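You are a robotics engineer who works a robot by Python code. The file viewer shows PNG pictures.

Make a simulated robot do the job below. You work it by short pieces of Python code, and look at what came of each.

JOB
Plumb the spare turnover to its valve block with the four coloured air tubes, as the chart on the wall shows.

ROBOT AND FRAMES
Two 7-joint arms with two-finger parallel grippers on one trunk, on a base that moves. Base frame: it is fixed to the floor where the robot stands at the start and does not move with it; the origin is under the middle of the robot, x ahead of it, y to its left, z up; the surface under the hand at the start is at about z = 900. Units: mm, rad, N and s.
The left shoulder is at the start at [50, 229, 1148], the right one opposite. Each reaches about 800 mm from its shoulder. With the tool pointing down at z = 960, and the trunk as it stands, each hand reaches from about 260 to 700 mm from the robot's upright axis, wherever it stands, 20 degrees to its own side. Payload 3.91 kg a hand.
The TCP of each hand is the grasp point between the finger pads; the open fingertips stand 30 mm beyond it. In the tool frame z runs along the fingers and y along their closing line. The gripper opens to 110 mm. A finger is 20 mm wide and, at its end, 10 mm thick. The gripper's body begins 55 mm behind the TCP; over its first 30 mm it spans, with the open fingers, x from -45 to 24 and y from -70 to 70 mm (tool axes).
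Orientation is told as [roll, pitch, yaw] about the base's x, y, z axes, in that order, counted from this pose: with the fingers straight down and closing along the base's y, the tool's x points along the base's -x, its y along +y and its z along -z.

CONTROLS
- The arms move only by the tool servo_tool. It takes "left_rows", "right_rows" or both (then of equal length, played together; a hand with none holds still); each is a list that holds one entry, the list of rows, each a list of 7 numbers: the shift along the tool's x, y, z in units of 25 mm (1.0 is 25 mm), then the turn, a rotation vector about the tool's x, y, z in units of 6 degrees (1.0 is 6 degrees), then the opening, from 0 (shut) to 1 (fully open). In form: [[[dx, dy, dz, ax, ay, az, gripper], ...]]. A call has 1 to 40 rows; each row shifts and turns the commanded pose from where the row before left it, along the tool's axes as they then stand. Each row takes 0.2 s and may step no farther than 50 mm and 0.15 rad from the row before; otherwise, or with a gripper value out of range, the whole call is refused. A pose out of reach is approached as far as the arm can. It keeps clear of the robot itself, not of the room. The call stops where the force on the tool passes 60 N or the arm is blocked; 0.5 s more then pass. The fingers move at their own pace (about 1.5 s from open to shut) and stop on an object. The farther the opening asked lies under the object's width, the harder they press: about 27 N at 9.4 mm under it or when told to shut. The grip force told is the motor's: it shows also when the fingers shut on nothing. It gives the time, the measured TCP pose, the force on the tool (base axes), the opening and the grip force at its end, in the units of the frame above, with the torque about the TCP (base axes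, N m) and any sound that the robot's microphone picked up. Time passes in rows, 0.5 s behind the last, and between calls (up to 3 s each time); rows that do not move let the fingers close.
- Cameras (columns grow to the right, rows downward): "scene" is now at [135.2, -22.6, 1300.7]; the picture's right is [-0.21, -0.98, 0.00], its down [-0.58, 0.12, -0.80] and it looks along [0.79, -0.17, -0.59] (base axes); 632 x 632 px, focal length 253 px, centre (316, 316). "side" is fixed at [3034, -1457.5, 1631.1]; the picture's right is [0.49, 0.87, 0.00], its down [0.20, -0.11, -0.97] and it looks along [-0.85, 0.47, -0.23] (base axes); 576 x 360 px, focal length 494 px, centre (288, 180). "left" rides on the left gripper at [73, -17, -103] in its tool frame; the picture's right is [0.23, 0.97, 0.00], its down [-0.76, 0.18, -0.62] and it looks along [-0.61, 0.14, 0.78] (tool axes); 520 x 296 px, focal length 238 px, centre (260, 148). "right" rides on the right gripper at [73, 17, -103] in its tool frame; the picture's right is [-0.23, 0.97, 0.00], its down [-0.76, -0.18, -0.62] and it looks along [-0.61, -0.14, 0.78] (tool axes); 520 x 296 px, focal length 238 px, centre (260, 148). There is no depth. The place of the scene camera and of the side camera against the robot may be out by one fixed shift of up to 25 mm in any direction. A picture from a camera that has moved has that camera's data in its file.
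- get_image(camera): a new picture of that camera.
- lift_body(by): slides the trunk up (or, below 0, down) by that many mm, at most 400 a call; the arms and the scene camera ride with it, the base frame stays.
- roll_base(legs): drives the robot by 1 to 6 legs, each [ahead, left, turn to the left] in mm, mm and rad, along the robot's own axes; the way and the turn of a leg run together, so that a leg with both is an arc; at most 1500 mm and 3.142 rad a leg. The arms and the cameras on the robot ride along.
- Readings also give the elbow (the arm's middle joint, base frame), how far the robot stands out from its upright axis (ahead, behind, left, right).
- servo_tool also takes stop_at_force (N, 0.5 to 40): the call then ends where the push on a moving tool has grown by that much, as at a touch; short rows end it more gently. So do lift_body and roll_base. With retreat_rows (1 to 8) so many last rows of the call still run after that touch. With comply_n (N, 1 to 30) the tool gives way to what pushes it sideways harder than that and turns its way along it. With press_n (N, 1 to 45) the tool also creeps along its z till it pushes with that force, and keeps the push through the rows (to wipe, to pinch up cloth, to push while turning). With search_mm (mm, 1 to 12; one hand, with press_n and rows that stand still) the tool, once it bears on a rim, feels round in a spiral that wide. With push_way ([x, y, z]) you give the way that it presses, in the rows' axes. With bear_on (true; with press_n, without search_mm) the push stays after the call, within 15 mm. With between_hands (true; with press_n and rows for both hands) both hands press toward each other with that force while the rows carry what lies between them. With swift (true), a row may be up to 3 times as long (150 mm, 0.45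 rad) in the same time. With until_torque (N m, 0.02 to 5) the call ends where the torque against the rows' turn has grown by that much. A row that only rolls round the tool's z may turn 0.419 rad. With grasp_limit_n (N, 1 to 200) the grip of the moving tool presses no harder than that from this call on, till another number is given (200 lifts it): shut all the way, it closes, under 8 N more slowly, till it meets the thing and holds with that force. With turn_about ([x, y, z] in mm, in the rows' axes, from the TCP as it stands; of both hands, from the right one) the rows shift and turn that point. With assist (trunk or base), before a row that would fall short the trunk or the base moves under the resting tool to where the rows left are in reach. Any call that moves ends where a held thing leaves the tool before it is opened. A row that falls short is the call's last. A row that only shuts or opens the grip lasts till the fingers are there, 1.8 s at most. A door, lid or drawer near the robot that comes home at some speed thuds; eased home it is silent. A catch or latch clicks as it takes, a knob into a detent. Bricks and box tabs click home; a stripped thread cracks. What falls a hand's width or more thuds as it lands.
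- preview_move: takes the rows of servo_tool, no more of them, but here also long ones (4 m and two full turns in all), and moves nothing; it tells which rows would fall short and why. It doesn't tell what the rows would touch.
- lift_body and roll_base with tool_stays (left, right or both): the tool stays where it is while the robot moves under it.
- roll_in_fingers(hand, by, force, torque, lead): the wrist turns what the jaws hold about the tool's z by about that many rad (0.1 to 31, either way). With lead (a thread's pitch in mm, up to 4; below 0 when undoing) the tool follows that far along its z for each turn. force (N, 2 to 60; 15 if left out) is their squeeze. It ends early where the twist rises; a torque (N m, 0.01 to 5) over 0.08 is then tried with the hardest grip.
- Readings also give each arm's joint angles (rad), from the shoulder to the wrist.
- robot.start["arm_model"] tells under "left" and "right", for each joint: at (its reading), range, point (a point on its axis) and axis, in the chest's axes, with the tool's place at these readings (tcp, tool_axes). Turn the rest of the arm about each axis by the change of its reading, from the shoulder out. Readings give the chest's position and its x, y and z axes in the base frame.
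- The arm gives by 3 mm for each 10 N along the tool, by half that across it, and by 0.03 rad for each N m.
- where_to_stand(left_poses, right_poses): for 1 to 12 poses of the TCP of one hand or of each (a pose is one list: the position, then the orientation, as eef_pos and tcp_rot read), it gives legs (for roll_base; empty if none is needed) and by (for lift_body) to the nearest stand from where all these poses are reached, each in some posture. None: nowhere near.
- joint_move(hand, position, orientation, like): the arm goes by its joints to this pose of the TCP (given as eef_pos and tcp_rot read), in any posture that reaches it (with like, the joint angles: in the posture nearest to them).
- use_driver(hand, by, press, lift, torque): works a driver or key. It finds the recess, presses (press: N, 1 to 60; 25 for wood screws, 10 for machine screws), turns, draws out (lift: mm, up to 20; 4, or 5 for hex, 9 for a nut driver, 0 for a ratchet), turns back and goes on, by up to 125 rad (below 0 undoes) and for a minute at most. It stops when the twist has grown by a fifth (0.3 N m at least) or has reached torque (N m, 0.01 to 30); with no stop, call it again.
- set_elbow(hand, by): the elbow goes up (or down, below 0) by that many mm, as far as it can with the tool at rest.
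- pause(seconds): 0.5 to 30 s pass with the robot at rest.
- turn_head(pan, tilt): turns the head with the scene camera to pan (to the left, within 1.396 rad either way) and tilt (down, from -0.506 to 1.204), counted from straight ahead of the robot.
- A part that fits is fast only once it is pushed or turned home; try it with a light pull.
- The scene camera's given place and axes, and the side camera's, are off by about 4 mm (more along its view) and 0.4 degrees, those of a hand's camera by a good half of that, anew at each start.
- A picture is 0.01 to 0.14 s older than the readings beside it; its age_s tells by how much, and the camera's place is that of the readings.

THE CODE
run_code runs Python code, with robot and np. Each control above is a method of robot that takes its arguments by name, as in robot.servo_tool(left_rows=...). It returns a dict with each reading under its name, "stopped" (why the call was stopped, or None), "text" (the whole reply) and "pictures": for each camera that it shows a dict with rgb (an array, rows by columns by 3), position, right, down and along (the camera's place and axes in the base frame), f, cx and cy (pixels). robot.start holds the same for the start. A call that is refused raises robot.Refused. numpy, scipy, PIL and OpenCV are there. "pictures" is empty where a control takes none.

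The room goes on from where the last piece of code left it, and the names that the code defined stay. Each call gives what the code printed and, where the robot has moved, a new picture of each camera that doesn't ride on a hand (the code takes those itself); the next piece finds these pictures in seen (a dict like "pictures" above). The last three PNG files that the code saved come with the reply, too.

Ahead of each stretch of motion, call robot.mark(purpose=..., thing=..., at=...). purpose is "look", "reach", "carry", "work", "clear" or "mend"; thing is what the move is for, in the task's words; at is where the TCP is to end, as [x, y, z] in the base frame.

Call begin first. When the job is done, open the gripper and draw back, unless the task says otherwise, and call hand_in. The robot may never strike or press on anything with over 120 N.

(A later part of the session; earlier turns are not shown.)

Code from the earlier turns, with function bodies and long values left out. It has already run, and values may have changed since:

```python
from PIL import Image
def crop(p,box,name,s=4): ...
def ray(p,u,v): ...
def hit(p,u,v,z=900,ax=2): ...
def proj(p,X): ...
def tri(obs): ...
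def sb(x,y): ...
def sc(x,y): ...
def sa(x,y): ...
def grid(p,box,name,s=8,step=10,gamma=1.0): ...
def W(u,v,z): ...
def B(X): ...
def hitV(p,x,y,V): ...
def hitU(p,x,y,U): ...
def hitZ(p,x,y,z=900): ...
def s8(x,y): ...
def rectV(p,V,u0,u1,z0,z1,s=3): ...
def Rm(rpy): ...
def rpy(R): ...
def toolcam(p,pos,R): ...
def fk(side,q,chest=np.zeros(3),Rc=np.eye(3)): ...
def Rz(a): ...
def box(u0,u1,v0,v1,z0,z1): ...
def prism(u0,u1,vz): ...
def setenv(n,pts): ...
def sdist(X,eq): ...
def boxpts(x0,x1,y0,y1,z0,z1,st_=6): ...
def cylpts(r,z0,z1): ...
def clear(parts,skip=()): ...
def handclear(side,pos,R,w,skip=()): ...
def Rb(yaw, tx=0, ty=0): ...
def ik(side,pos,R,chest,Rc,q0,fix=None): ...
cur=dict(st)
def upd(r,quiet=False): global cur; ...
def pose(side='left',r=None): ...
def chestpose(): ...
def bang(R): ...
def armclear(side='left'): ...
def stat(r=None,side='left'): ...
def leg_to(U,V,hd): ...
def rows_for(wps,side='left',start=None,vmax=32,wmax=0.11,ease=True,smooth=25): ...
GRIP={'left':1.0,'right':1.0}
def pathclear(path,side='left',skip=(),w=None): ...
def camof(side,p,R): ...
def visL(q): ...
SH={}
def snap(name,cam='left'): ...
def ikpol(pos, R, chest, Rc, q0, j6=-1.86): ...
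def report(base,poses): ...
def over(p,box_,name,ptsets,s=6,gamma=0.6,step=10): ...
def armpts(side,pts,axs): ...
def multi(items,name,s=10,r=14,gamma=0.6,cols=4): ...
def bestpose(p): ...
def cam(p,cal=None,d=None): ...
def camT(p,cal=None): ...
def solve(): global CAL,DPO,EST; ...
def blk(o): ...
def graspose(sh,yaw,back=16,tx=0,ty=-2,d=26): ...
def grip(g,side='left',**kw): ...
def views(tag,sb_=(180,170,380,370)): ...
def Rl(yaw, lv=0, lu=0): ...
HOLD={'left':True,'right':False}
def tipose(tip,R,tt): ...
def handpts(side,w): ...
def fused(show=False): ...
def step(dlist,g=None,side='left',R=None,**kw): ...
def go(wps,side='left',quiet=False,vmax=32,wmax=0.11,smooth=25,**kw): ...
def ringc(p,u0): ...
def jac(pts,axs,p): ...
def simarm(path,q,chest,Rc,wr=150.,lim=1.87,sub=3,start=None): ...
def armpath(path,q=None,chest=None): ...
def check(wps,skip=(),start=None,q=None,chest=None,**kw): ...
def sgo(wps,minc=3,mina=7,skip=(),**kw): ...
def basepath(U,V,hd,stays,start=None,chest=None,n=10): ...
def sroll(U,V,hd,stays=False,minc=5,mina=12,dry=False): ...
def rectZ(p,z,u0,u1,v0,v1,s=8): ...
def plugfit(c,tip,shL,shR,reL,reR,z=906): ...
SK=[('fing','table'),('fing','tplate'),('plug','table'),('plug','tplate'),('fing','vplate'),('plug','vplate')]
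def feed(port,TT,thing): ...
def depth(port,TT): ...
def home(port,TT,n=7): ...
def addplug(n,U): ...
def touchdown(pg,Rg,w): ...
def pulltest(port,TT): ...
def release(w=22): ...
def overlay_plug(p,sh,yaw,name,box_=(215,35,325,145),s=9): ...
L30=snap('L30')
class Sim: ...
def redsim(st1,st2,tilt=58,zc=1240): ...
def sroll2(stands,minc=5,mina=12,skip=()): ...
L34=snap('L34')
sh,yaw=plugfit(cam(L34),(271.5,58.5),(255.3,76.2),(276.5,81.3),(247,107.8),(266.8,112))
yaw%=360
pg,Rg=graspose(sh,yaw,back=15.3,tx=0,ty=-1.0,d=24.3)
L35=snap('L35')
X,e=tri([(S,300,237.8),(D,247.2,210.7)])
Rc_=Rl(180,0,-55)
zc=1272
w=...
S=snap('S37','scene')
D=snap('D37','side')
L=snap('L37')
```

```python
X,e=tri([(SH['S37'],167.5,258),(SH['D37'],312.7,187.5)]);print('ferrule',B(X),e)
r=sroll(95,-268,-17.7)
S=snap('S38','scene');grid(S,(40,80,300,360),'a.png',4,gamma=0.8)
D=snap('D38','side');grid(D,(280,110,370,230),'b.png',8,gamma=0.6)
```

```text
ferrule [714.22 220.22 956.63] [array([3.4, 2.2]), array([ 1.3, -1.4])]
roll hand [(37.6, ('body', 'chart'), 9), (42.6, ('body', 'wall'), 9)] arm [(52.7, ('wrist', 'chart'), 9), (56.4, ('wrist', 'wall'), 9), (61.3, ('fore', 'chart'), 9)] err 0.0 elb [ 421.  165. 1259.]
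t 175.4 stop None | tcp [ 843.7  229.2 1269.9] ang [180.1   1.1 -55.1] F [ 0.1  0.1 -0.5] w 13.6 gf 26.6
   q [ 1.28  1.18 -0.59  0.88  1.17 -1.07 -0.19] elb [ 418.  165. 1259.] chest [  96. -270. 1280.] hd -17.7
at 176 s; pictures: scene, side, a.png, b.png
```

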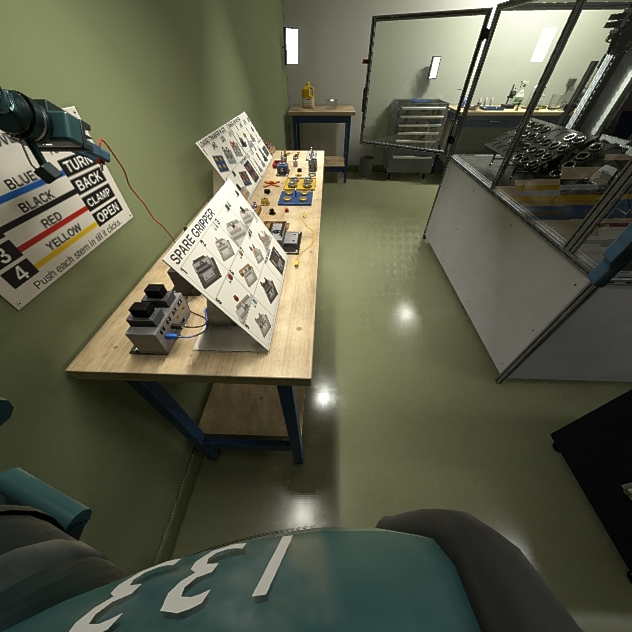

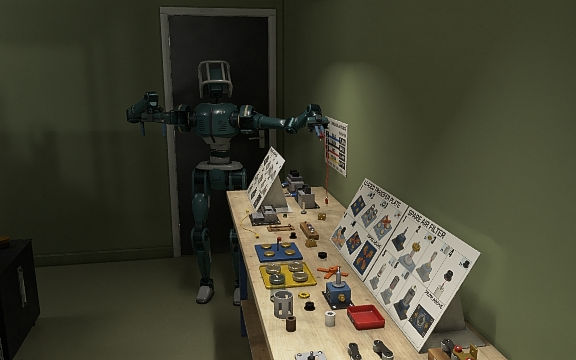

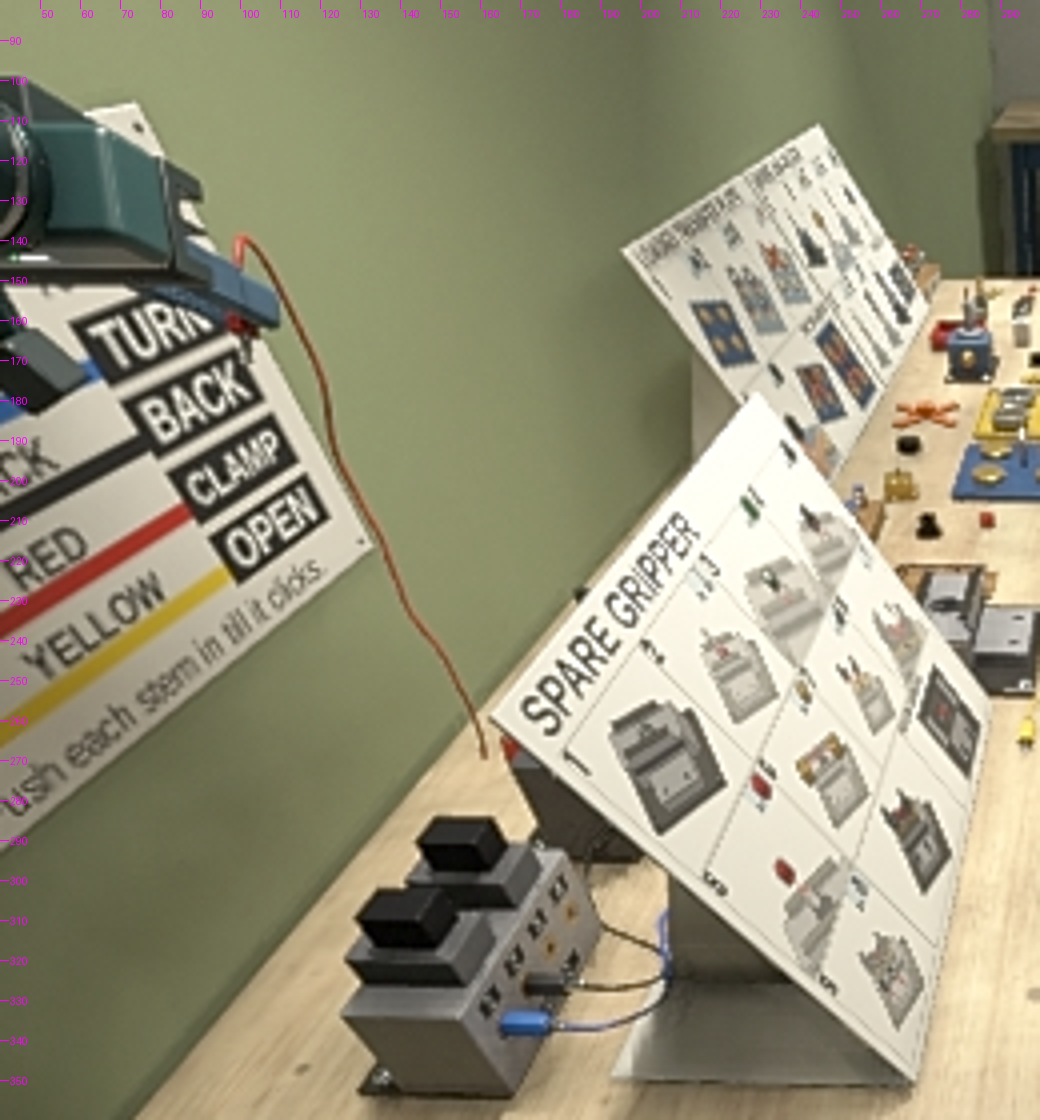

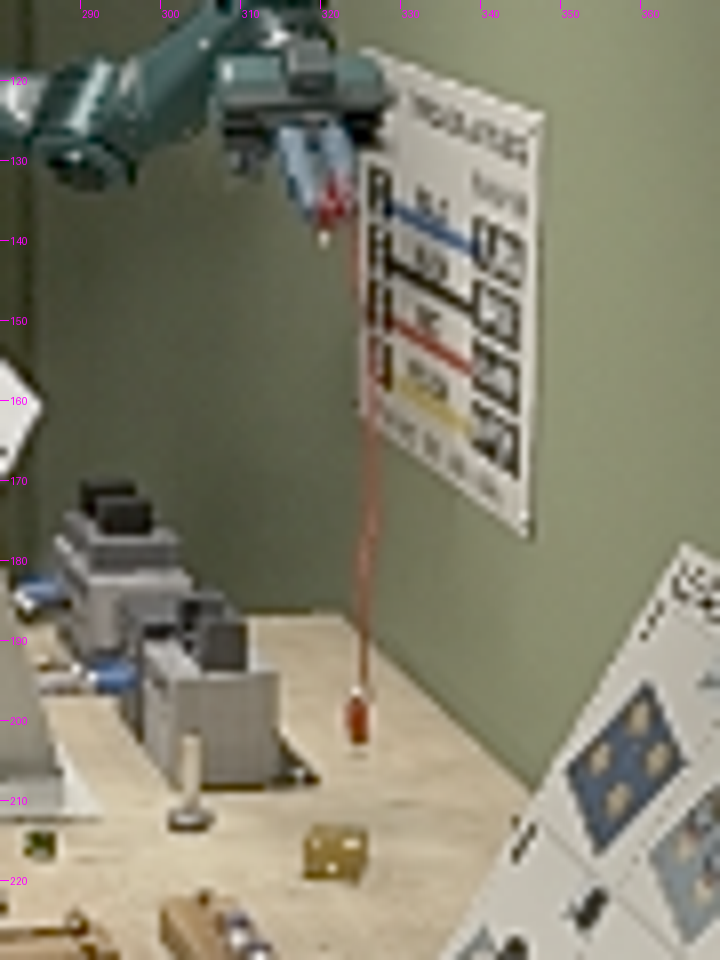

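```python
w=[(W(845,233,1250),Rl(180,0,-55),0,12),(W(745,233,1208),Rl(180,0,-45),0),(W(665,230,1135),Rl(180,0,-25),0),(W(625,226,1072),Rl(178,0,-8),0)]
r=sgo(w,vmax=20,wmax=0.07)
L,S,D=views('39',(40,160,300,400))
```

```text
rows 19 hand [(35.0, ('body', 'chart'), 2), (40.0, ('body', 'wall'), 2), (44.2, ('fing', 'valve1'), 18)] 
     arm [(42.5, ('fore', 'wall'), 12), (48.7, ('fore', 'chart'), 8), (48.9, ('elbow', 'wall'), 13)] err 0.0 q [ 0.67  1.7  -0.86  1.44  1.69 -1.26  0.05] elb [ 302.  230. 1309.]
t 183.4 stop None | tcp [ 624.5  225.9 1071.3] ang [178.2  -0.2  -8.1] F [-0.1  0.4  0.7] w 13.6 gf 27.6
   q [ 0.63  1.71 -0.83  1.45  1.7  -1.25  0.05] elb [ 300.  230. 1310.] chest [  96. -270. 1280.] hd -17.7
at 183 s; pictures: scene, side, a.png, b.png, c.png
```

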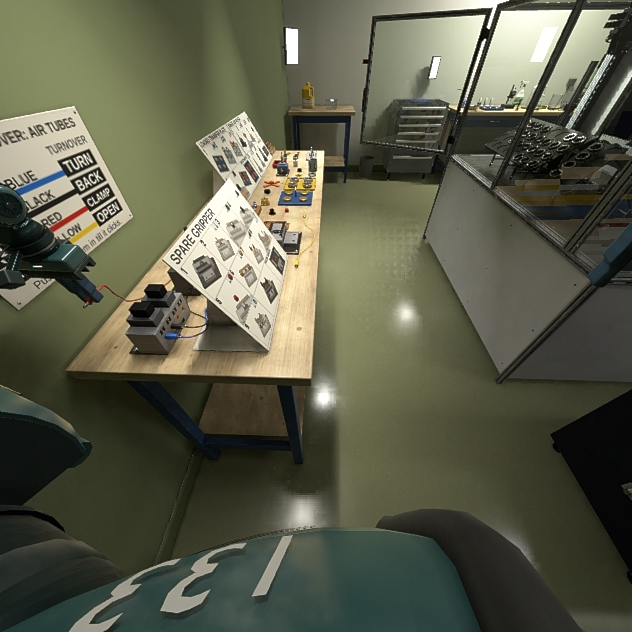

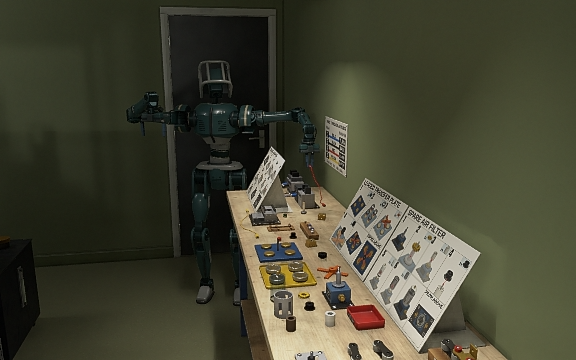

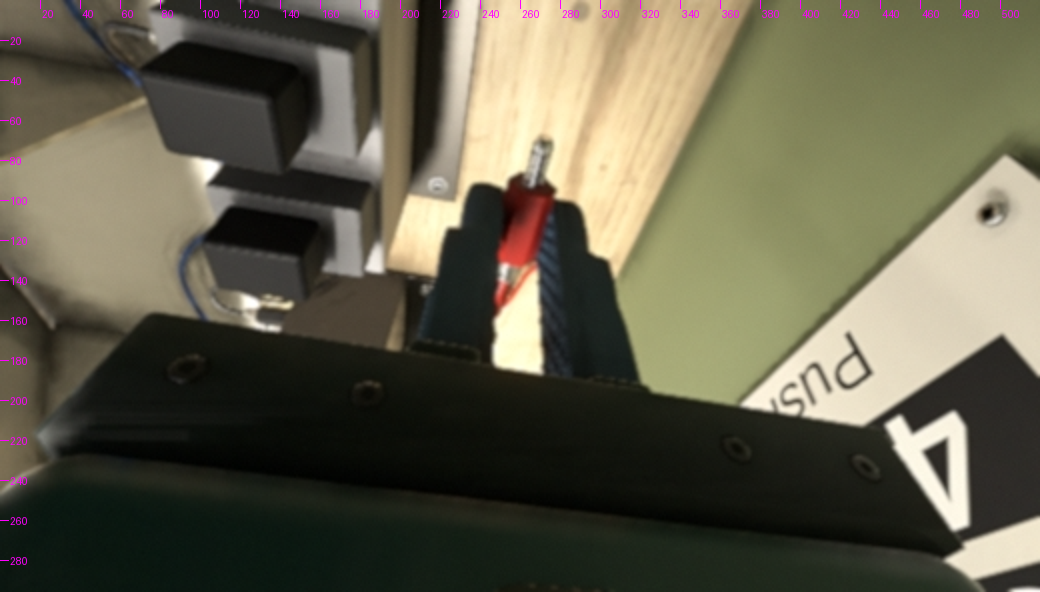

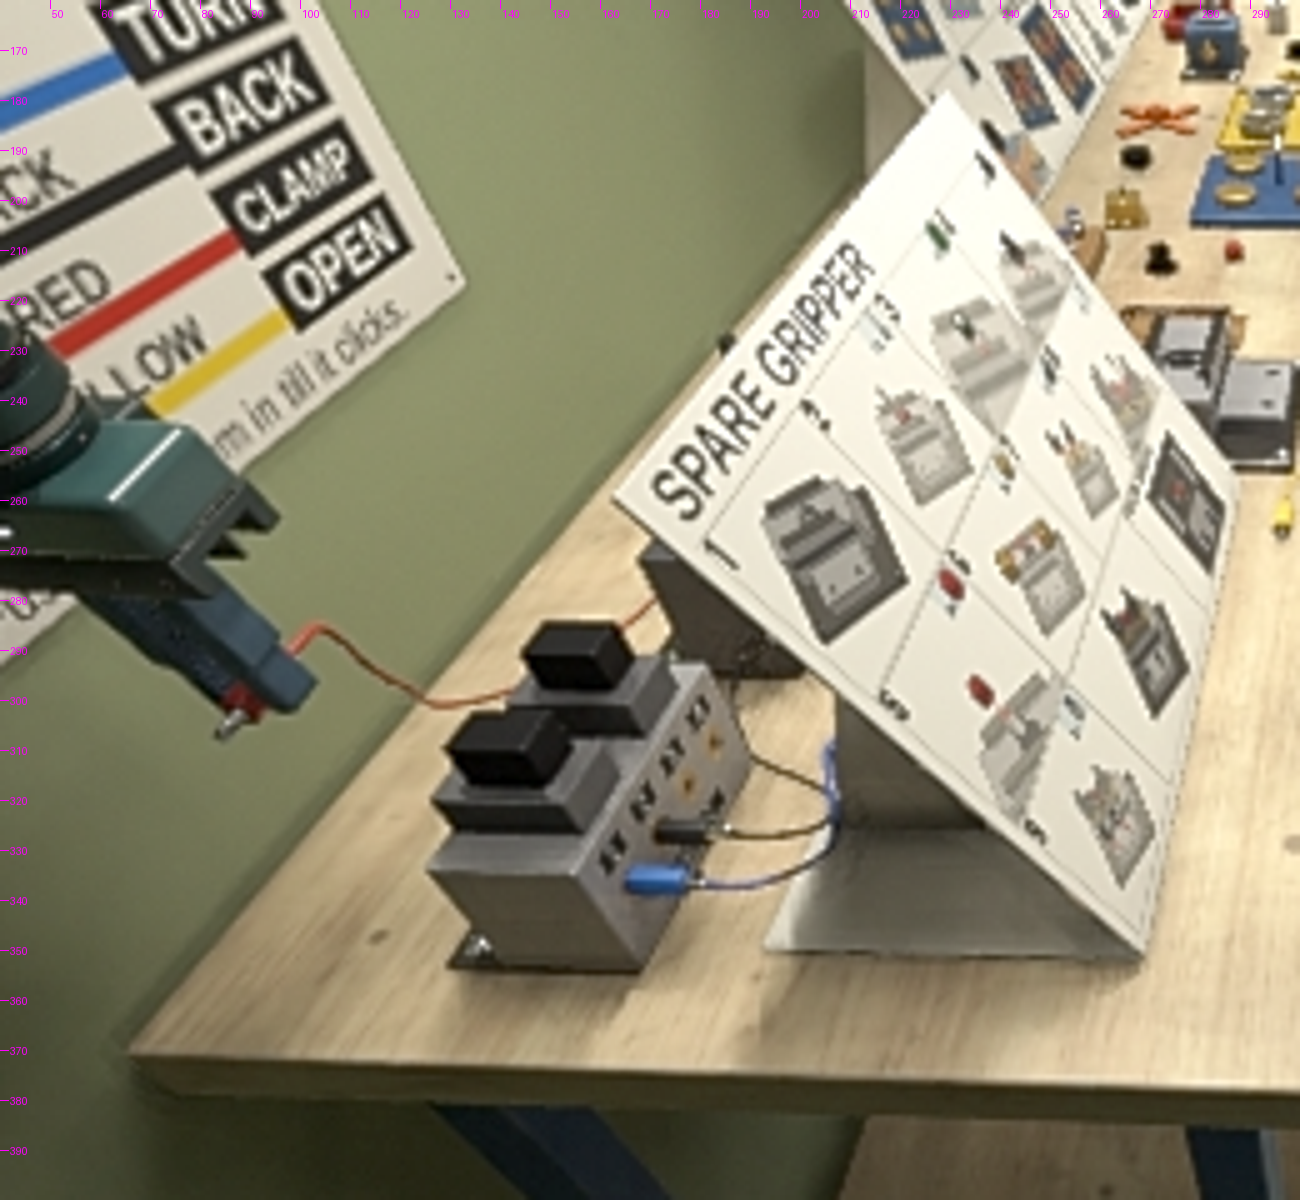

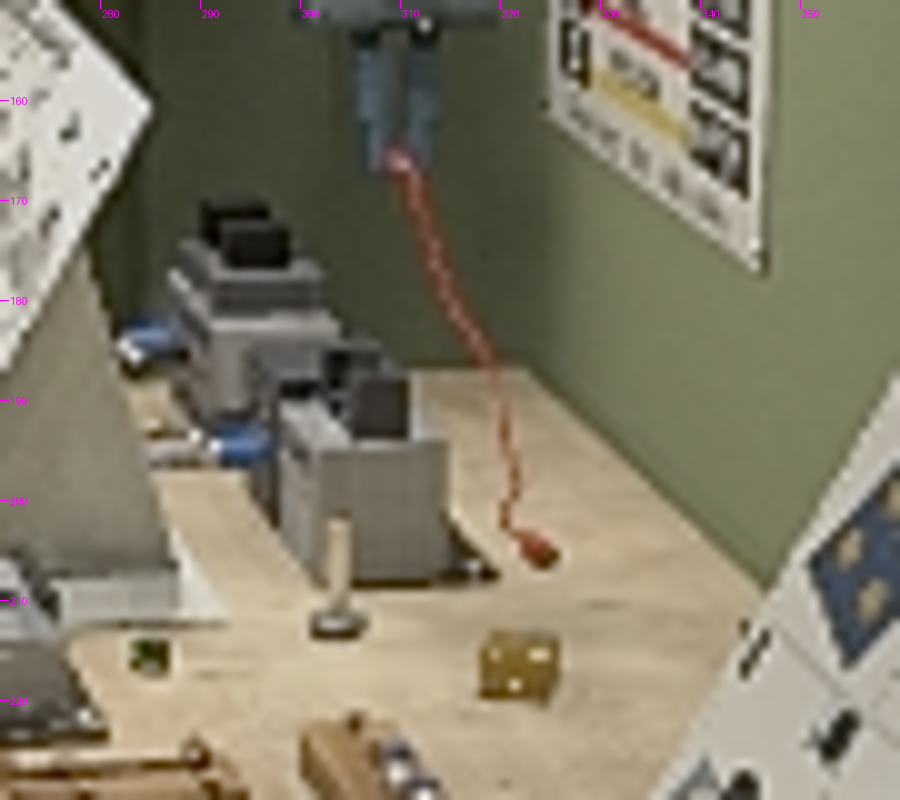

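```python
w=[(W(640,190,1070),Rl(168,0,-6),0),(W(672,110,1072),Rl(140,0,-2),0),(W(680,67,1066),Rl(122,2,0),0),(W(677,65,1005),Rl(108,3,0),0)]
r=sgo(w,vmax=20,wmax=0.09)
L,S,D=views('40',(40,200,260,400))
```

```text
rows 16 hand [(5.8, ('plug', 'vb'), 14), (7.2, ('body', 'sign'), 12), (9.1, ('plug', 'sol2'), 9)] 
     arm [(16.9, ('wrist', 'sign'), 15), (36.6, ('fore', 'sign'), 15), (46.7, ('fore', 'wall'), 0)] err 0.0 q [ 0.78  1.2  -0.77  1.4   1.35 -1.55 -0.86] elb [ 393.  173. 1201.]
t 187.1 stop None | tcp [ 677.3   64.9 1003.9] ang [108.    0.9  -2.7] F [-0.4 -0.3 -0.2] w 13.6 gf 27.1
   q [ 0.81  1.2  -0.8   1.4   1.36 -1.55 -0.85] elb [ 393.  173. 1200.] chest [  96. -269. 1278.] hd -17.7
at 187 s; pictures: scene, side, a.png, b.png, c.png
```

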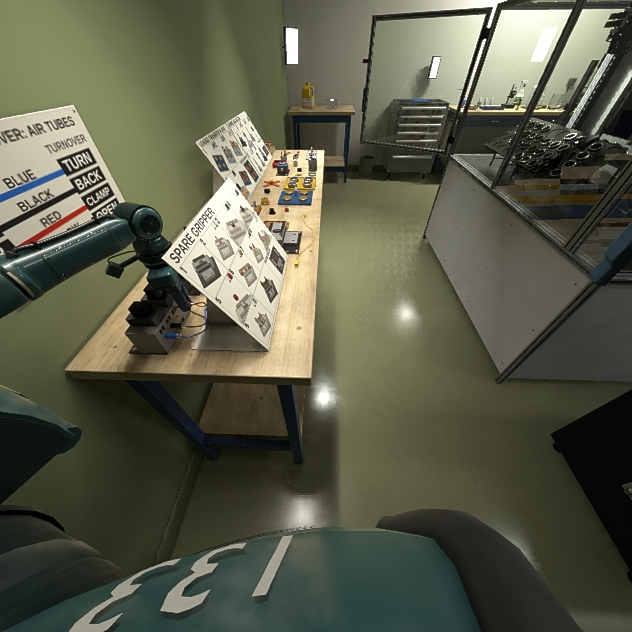

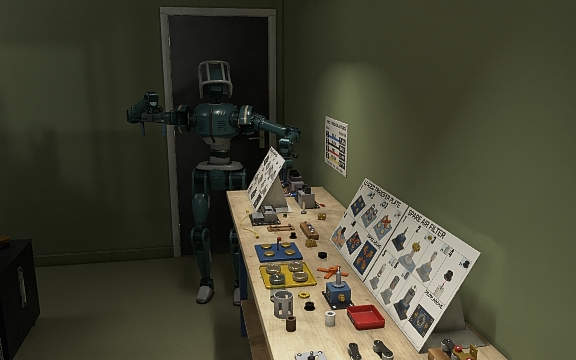

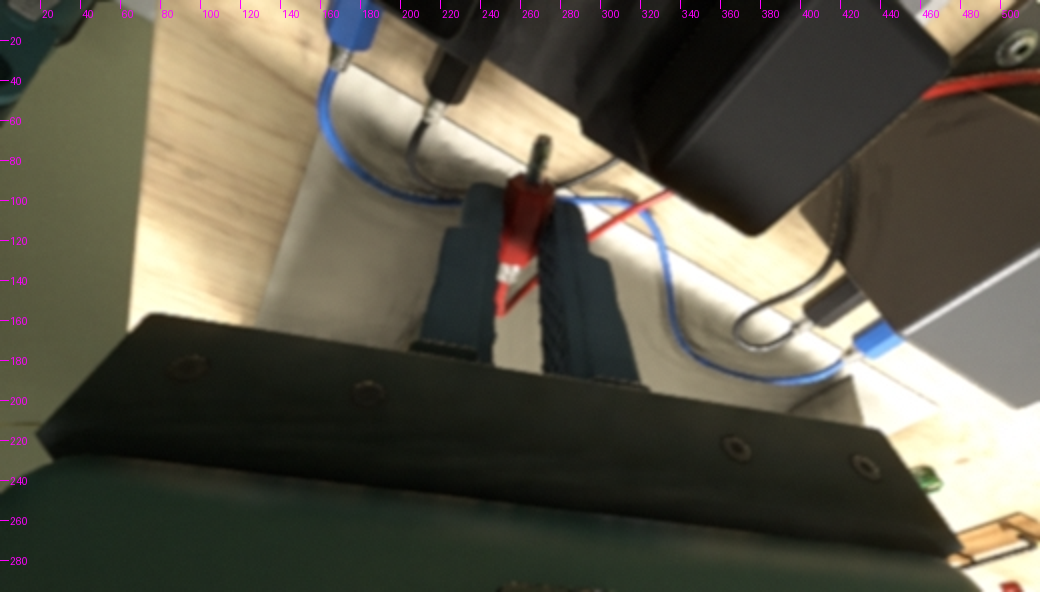

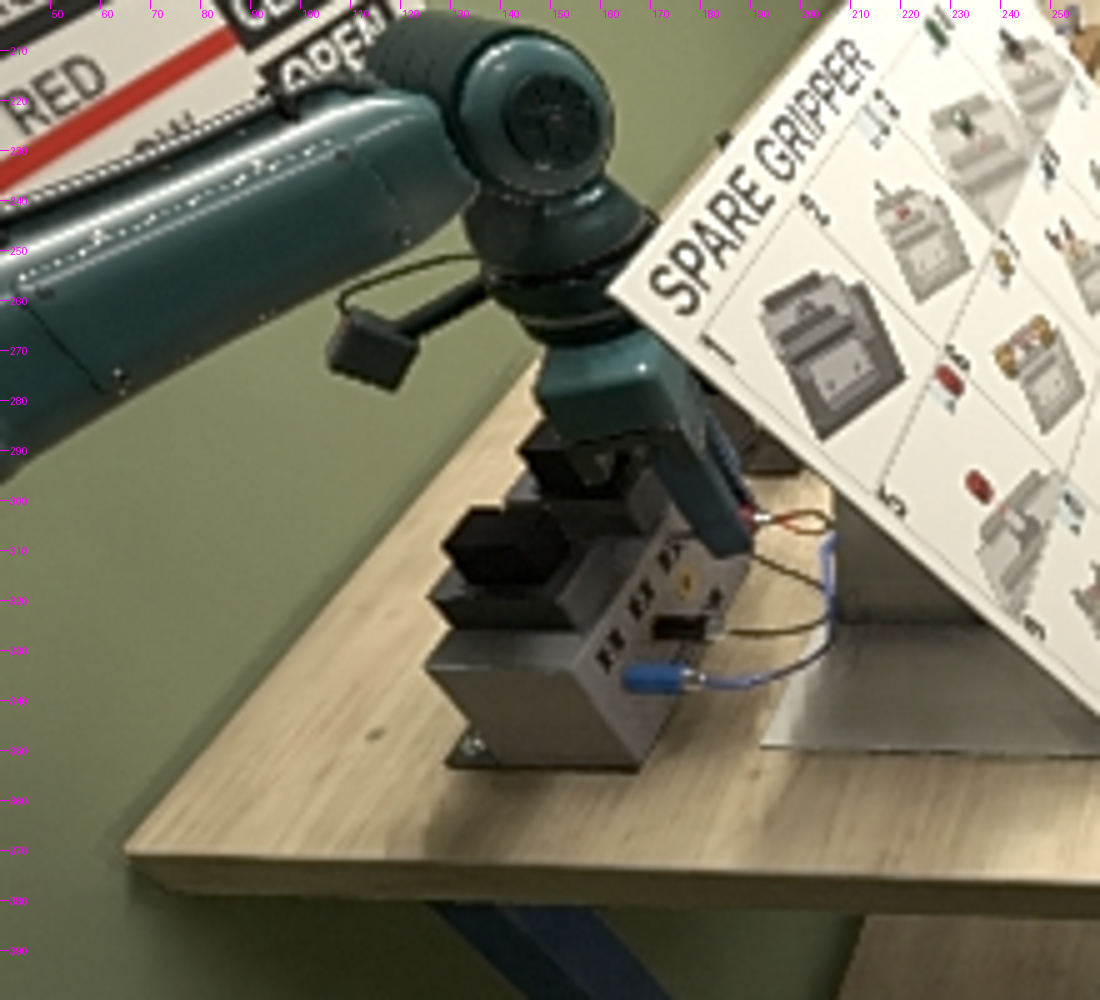

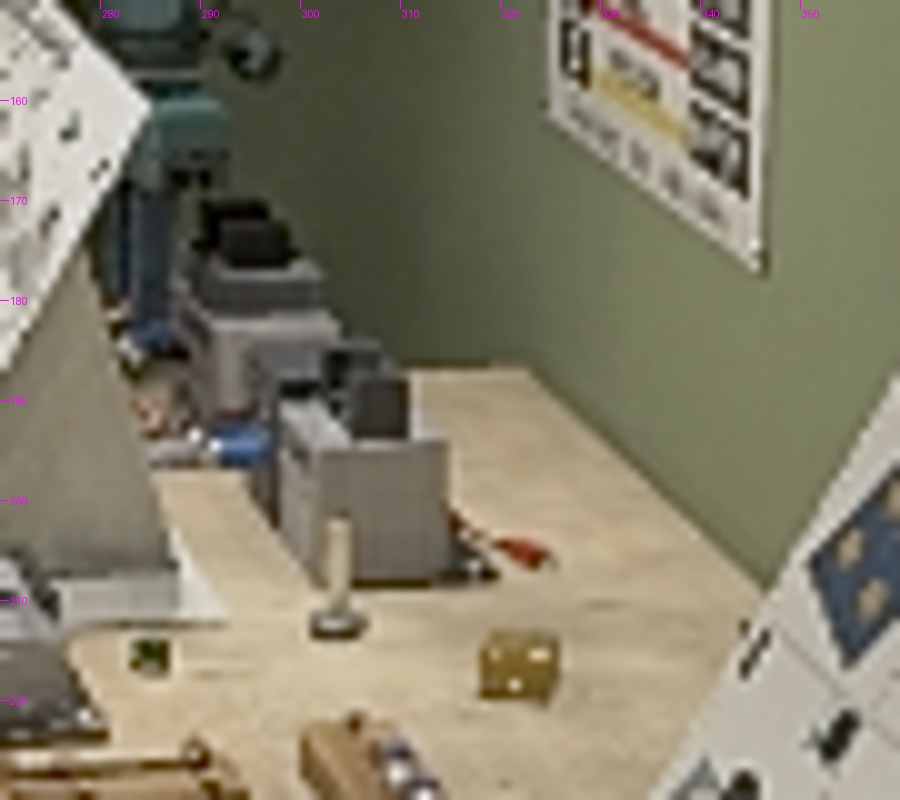

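```python
def seat(port,TT,thing):
    dep=feed(port,TT,thing)
    if dep<4: print('NOT IN THE HOLE');return False
    F=-B(cur['left_wrist_force'])[1]
    n=int(round((13-dep+ (15-max(F,0))*0.58)/1.5))
    ok,d=home(port,TT,n)
    if not ok:
        r=step([(0,1.5,0)]*4,stop_at_force=14);d=depth(port,TT);ok='snap' in r['text']
    if ok: print('pull',pulltest(port,TT))
    return ok
L=SH['L40'];a=[]
for p in(L30,L35,L):
    grid(p,(230,50,300,150),'t.png',6,gamma=0.6);a.append(np.array(Image.open('t.png')))
Image.fromarray(np.hstack(a)).save('t.png')
TT=np.array([29.0,-0.2,24.0]);Ri=Rl(90,1.5);port=np.array([672.8,99.6,943.6])
pre=tipose(port-[0,4.5,0],Ri,TT)
r=sgo([(pre+W(1,-1.5,12),Rl(93,2.3),0),(pre,Ri,0)],vmax=12,minc=2,mina=5)
L=snap('L41');grid(L,(0,0,520,296),'a.png',2,step=20)
S=snap('S41','scene');grid(S,(120,270,230,360),'b.png',9,gamma=0.8)
```

```text
rows 5 hand [(2.9, ('plug', 'vb'), 4), (8.0, ('fing', 'p2'), 4), (9.5, ('plug', 'valve2'), 0)] 
     arm [(12.6, ('wrist', 'sign'), 2), (30.4, ('fore', 'sign'), 2), (53.1, ('wrist', 'g1'), 4)] err 0.0 q [ 0.75  1.19 -0.84  1.39  1.33 -1.46 -1.16] elb [ 392.  173. 1193.]
t 188.5 stop None | tcp [673.   67.4 969.2] ang [89.9 -0.1 -1.4] F [-0.5  0.8  1.1] w 13.6 gf 27.0
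   q [ 0.75  1.19 -0.84  1.39  1.33 -1.46 -1.16] elb [ 393.  173. 1192.] chest [  96. -269. 1278.] hd -17.7
at 189 s; pictures: scene, side, t.png, a.png, b.png
```

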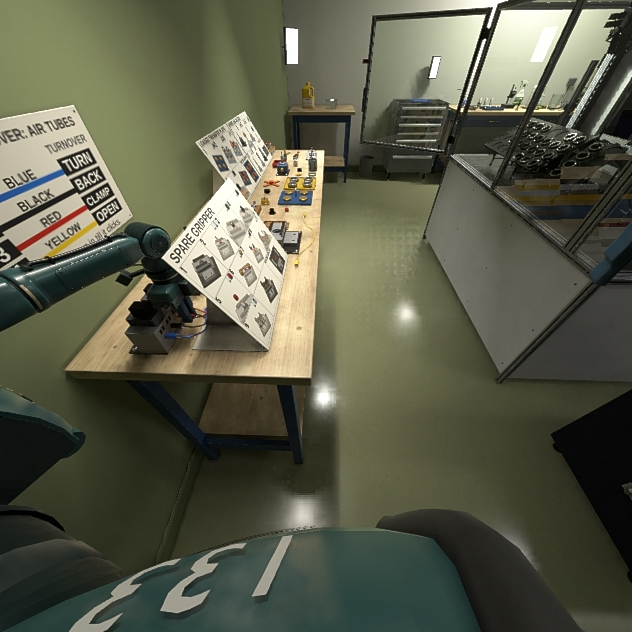

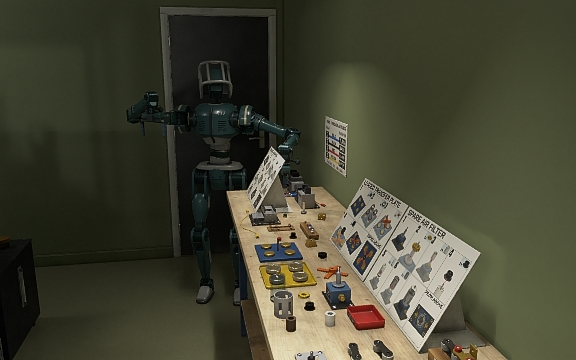

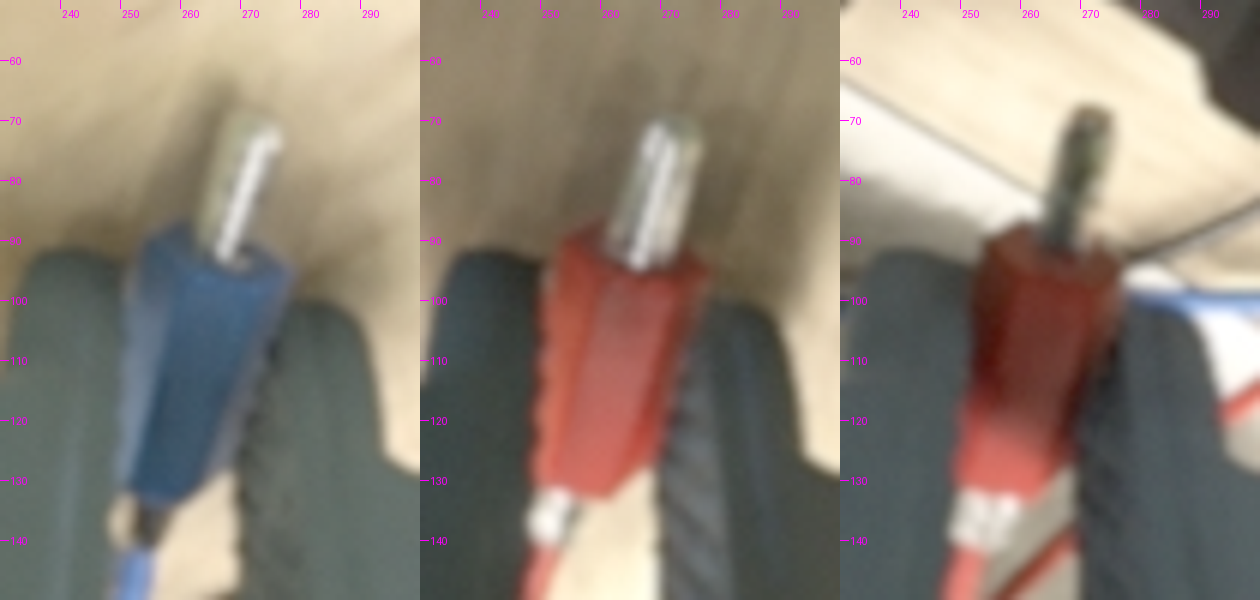

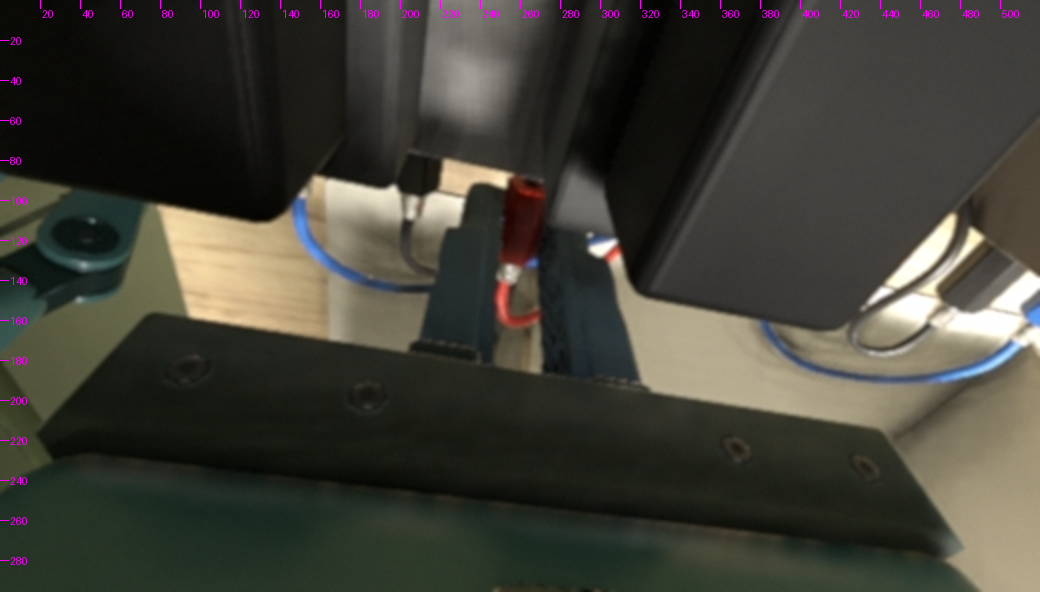

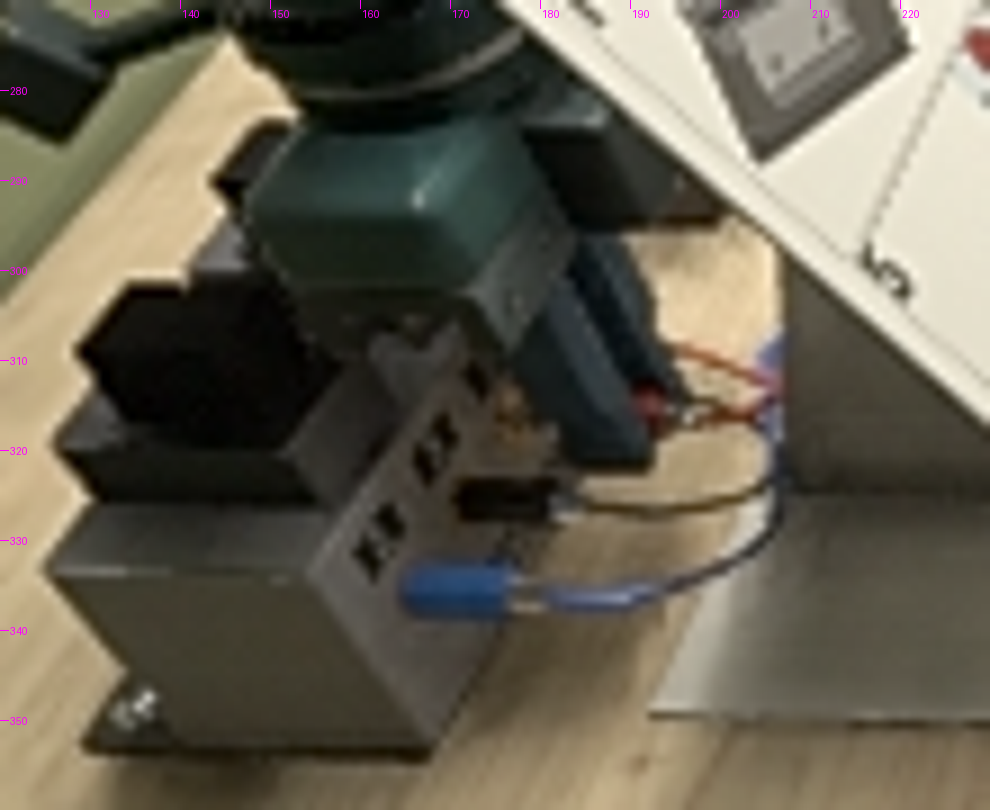

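```python
print(port,TT,GRIP,HOLD)
r=seat(port,TT,'red air tube into valve port 3')
print(r)
```

```text
[672.8  99.6 943.6] [29.  -0.2 24. ] {'left': 0, 'right': 1.0} {'left': True, 'right': False}
read [672.97  67.42 969.2 ] cam [672.51  67.49 969.27] fk [673.03  66.19 968.93]
tip [672.7   95.52 944.44] err [ 0.1   4.08 -0.84]
t 190.9 stop stopped in row 6 (left hand): the force on the tool changed by as much as was asked; the commanded pose now lies on the row's line, as far along as the tool got | tcp [672.1  72.7 968.8] ang [90.  -0.1 -1.1] F [-0.6  0.3  2.8] w 13.6 gf 26.3
   q [ 0.74  1.2  -0.83  1.38  1.33 -1.46 -1.17] elb [ 389.  178. 1193.] chest [  96. -269. 1278.] hd -17.7
tip [672.3  101.13 943.9 ] depth 1.5
NOT IN THE HOLE
False
at 191 s; pictures: scene, side
```

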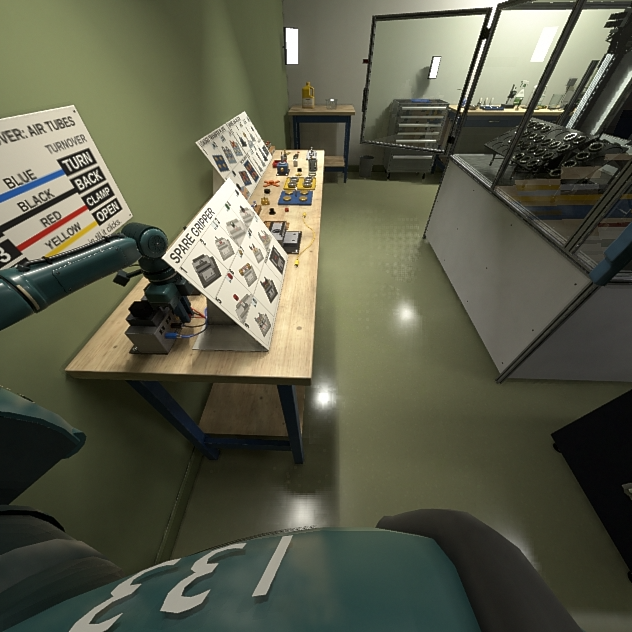

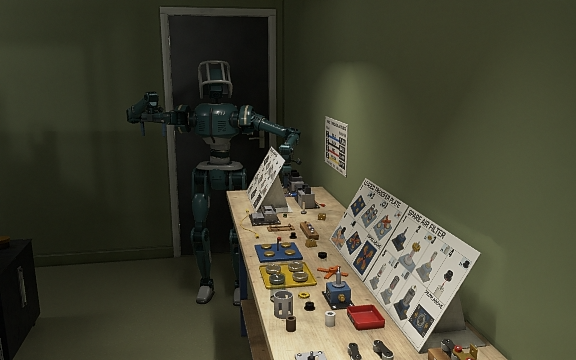

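```python
import inspect
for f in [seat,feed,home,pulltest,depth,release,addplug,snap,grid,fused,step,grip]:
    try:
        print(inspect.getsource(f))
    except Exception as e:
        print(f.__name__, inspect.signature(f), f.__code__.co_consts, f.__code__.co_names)
L=snap('r3a','left')
print(type(L), L.keys() if hasattr(L,'keys') else None)
from PIL import Image
im=Image.fromarray(L['rgb']).resize((1560,888),Image.LANCZOS); im.save('a.png')
```

```text
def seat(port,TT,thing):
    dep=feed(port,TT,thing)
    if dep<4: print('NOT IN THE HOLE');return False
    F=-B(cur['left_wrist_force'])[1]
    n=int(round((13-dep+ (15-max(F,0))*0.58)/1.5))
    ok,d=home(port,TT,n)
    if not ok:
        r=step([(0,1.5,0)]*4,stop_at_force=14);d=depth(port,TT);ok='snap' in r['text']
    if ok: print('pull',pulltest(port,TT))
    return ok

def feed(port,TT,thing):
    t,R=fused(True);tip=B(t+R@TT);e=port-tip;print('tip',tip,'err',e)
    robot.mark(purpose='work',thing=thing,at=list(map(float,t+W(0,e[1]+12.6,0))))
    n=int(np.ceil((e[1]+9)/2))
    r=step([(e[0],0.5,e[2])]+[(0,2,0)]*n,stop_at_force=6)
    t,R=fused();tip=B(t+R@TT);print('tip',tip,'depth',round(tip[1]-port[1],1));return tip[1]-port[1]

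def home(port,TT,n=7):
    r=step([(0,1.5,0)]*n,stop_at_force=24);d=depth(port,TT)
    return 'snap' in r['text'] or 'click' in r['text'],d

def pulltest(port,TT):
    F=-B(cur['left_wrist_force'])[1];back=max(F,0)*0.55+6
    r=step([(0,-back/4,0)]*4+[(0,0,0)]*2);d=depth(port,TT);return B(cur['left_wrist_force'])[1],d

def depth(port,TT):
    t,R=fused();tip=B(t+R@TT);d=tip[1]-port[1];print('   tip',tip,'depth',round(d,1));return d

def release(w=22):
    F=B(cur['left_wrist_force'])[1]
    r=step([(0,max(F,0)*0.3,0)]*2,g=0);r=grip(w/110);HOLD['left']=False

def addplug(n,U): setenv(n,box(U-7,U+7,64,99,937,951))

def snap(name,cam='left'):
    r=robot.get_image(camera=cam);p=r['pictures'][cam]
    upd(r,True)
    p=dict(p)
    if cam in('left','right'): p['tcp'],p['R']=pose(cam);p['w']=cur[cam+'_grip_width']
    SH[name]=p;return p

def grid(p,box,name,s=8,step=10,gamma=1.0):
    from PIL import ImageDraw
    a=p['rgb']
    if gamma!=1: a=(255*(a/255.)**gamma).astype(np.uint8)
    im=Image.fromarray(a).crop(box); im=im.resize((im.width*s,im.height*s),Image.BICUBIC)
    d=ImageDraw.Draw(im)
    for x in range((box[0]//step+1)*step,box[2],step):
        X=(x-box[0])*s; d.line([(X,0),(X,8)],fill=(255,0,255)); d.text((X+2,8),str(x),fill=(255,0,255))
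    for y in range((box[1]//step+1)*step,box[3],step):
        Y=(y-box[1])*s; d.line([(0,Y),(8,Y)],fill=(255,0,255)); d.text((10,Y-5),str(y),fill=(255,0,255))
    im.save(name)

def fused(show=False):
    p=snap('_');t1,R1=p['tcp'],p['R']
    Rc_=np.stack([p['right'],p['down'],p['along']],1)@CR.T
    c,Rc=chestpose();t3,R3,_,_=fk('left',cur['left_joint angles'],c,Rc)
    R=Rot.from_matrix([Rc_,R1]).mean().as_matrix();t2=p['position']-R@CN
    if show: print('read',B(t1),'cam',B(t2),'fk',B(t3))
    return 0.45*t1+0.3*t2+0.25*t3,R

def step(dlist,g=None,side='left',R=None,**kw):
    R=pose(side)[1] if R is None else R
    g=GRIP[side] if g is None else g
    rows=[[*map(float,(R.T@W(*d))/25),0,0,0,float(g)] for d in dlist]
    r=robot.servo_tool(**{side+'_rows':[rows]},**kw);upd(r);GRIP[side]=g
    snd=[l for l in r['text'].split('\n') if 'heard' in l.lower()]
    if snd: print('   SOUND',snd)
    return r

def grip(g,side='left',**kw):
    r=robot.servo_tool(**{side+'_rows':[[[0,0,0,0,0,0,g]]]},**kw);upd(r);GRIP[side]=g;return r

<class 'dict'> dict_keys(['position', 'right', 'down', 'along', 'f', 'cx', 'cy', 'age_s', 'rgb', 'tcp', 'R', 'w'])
at 191 s; pictures: a.png
```

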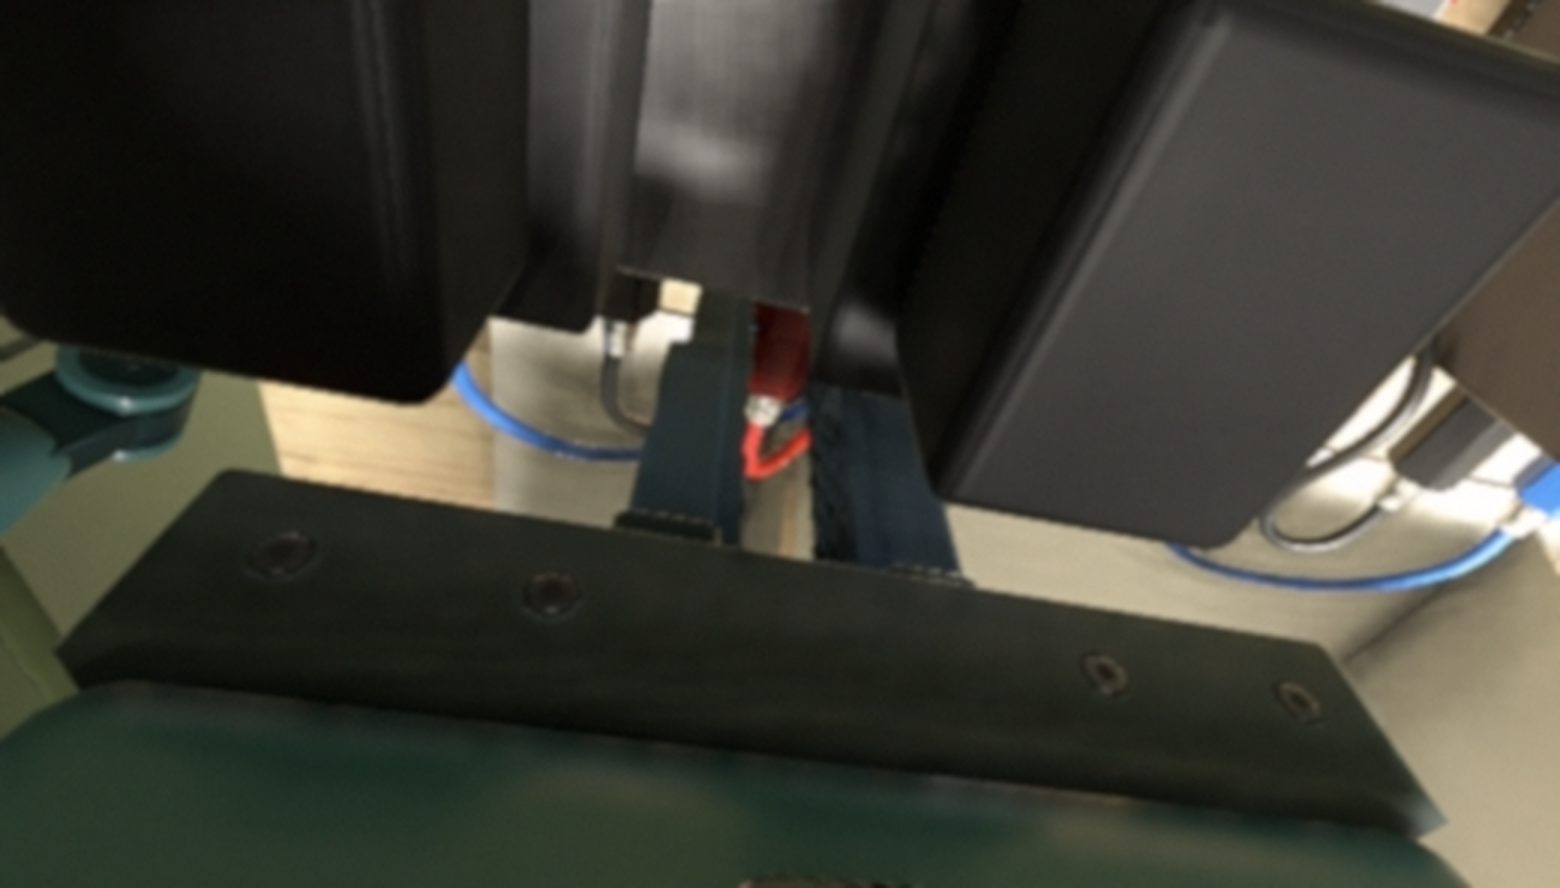

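```python
r=robot.pause(seconds=1.0);upd(r);print(r['text'])
print([k for k in cur.keys()])
print('F',B(cur['left_wrist_force']))
for k in cur:
    if 'torque' in k and 'left' in k: print(k,B(cur[k]))
t,R=fused(True);print(B(t),B(t+R@TT))
print(list(SH.keys()))
```

```text
t 191.9 stop None | tcp [672.   72.3 968.8] ang [90.  -0.1 -1.3] F [0.2 0.3 2.7] w 13.6 gf 27.0
   q [ 0.74  1.2  -0.83  1.38  1.33 -1.46 -1.17] elb [ 389.  178. 1193.] chest [  96. -269. 1278.] hd -17.7
clock: 191.9
left_eef_pos: [660.7, -142.4, 968.8]
left_tcp_rot: [0.002, -0.022, -1.89]
left_wrist_force: [0.3, 0.2, 2.7]
left_mean force: [0.33, 0.14, 2.64]
left_torque: [0.09, -0.04, -0.02]
left_grip_width: 13.6
left_finger_force: 27.0
left_joint angles: [0.744, 1.199, -0.833, 1.384, 1.333, -1.459, -1.171]
left_elbow: [425.0, 46.8, 1193.4]
right_eef_pos: [234.9, -758.4, 1254.2]
right_tcp_rot: [0.003, -0.001, -0.63]
right_wrist_force: [0.0, 0.5, -0.3]
right_mean force: [-0.09, 0.02, -0.29]
right_torque: [0.0, 0.0, 0.03]
right_grip_width: 110.0
right_finger_force: 0.1
right_joint angles: [1.737, 0.824, -1.267, 1.634, -1.419, 1.984, -2.281]
right_elbow: [-34.9, -800.7, 1321.0]
trunk travel left (down, up): [-497.0, 6.0]
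robot x, y, heading: [4.0, -289.4, -0.624]
stands out: [512.0, 295.0, 594.0, 513.0]
chest position: [6.2, -285.7, 1278.3]
chest axes: [[0.8088, -0.5881, 0.0002], [0.5881, 0.8088, 0.0002], [-0.0003, -0.0001, 1.0]]
head pan, tilt: [0.353, 0.801]
stops so far: 2
['stopped', 'text', 'clock', 'left_eef_pos', 'left_tcp_rot', 'left_wrist_force', 'left_torque', 'left_grip_width', 'left_finger_force', 'left_joint angles', 'left_elbow', 'right_eef_pos', 'right_tcp_rot', 'right_wrist_force', 'right_torque', 'right_grip_width', 'right_finger_force', 'right_joint angles', 'right_elbow', 'trunk travel left (down, up)', 'robot x, y, heading', 'stands out', 'chest position', 'chest axes', 'head pan, tilt', 'pictures', 'arm_model', "left joints allow a turn about the tool's z of", 'taken', 'stopped in row 4 (left hand)', 'left_mean force', 'right_mean force', 'stopped in row 9 (left hand)', 'heard', 'stops so far', 'stopped in leg 1', 'stopped in row 6 (left hand)']
F [0.22 0.28 2.7 ]
left_torque [ 0.1  -0.01 -0.02]
read [672.    72.26 968.8 ] cam [672.71  72.36 967.25] fk [672.75  71.85 969.47]
[672.4   72.19 968.5 ] [672.26 100.65 943.87]
['L1', 'L2', 'L3', 'L0', 'L4', 'L5', 'L6', 'S3', 'D3', 'L7', 'S7', 'D7', 'L8', 'S8', 'D8', 'L9', 'S9', 'D9', '_', 'L10', 'S10', 'D10', 'L11', 'S11', 'D11', 'L12', 'L13', 'L14', 'L15', 'L16', 'S16', 'D16', 'L17', 'L18', 'L19', 'L20', 'L21', 'S21', 'D21', 'L22', 'S22', 'D22', 'L23', 'L24', 'L25', 'L26', 'S26', 'D26', 'L27', 'S27', 'D27', 'L28', 'L29', 'L30', 'L31', 'S31', 'D31', 'L32', 'S32', 'D32', 'S33', 'L34', 'L35', 'S36', 'D36', 'L36', 'S37', 'D37', 'L37', 'S38', 'D38', 'L39', 'S39', 'D39', 'L40', 'S40', 'D40', 'L41', 'S41', 'r3a']
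at 192 s; pictures: scene, side
```

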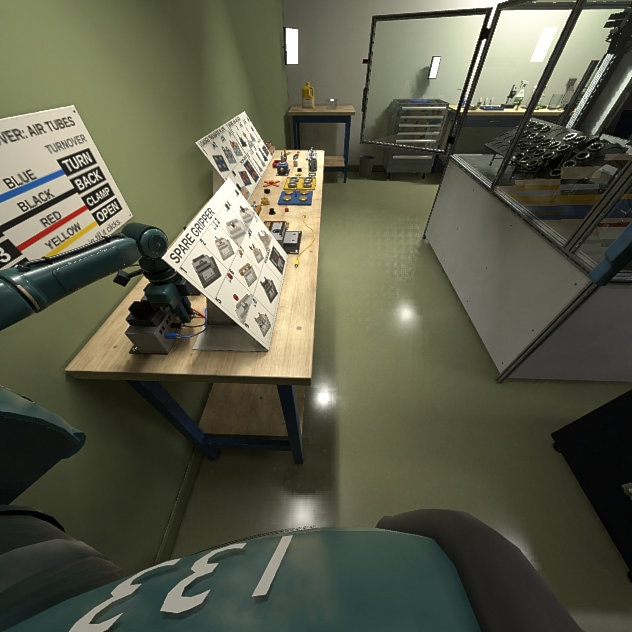

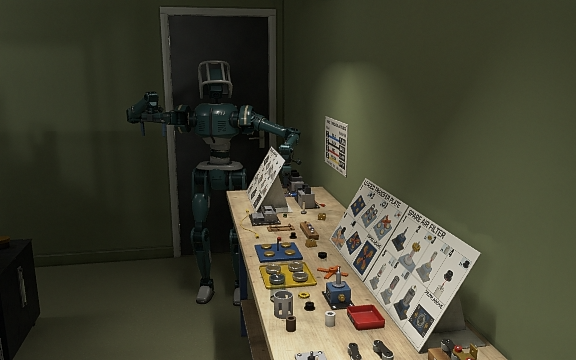

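```python
r=step([(0,0.7,0.6)]+[(0,1.5,0)]*5,stop_at_force=9);d=depth(port,TT)
print(B(cur['left_torque']))
```

```text
t 193.5 stop None | tcp [672.5  78.5 968.1] ang [89.9 -0.2 -1.8] F [ 0.5 -3.5  2.1] w 13.6 gf 27.1
   q [ 0.74  1.21 -0.83  1.37  1.35 -1.45 -1.19] elb [ 389.  176. 1194.] chest [  96. -270. 1278.] hd -17.7
   tip [672.44 106.35 943.74] depth 6.7
[-0.07  0.02 -0.02]
at 193 s; pictures: scene, side
```

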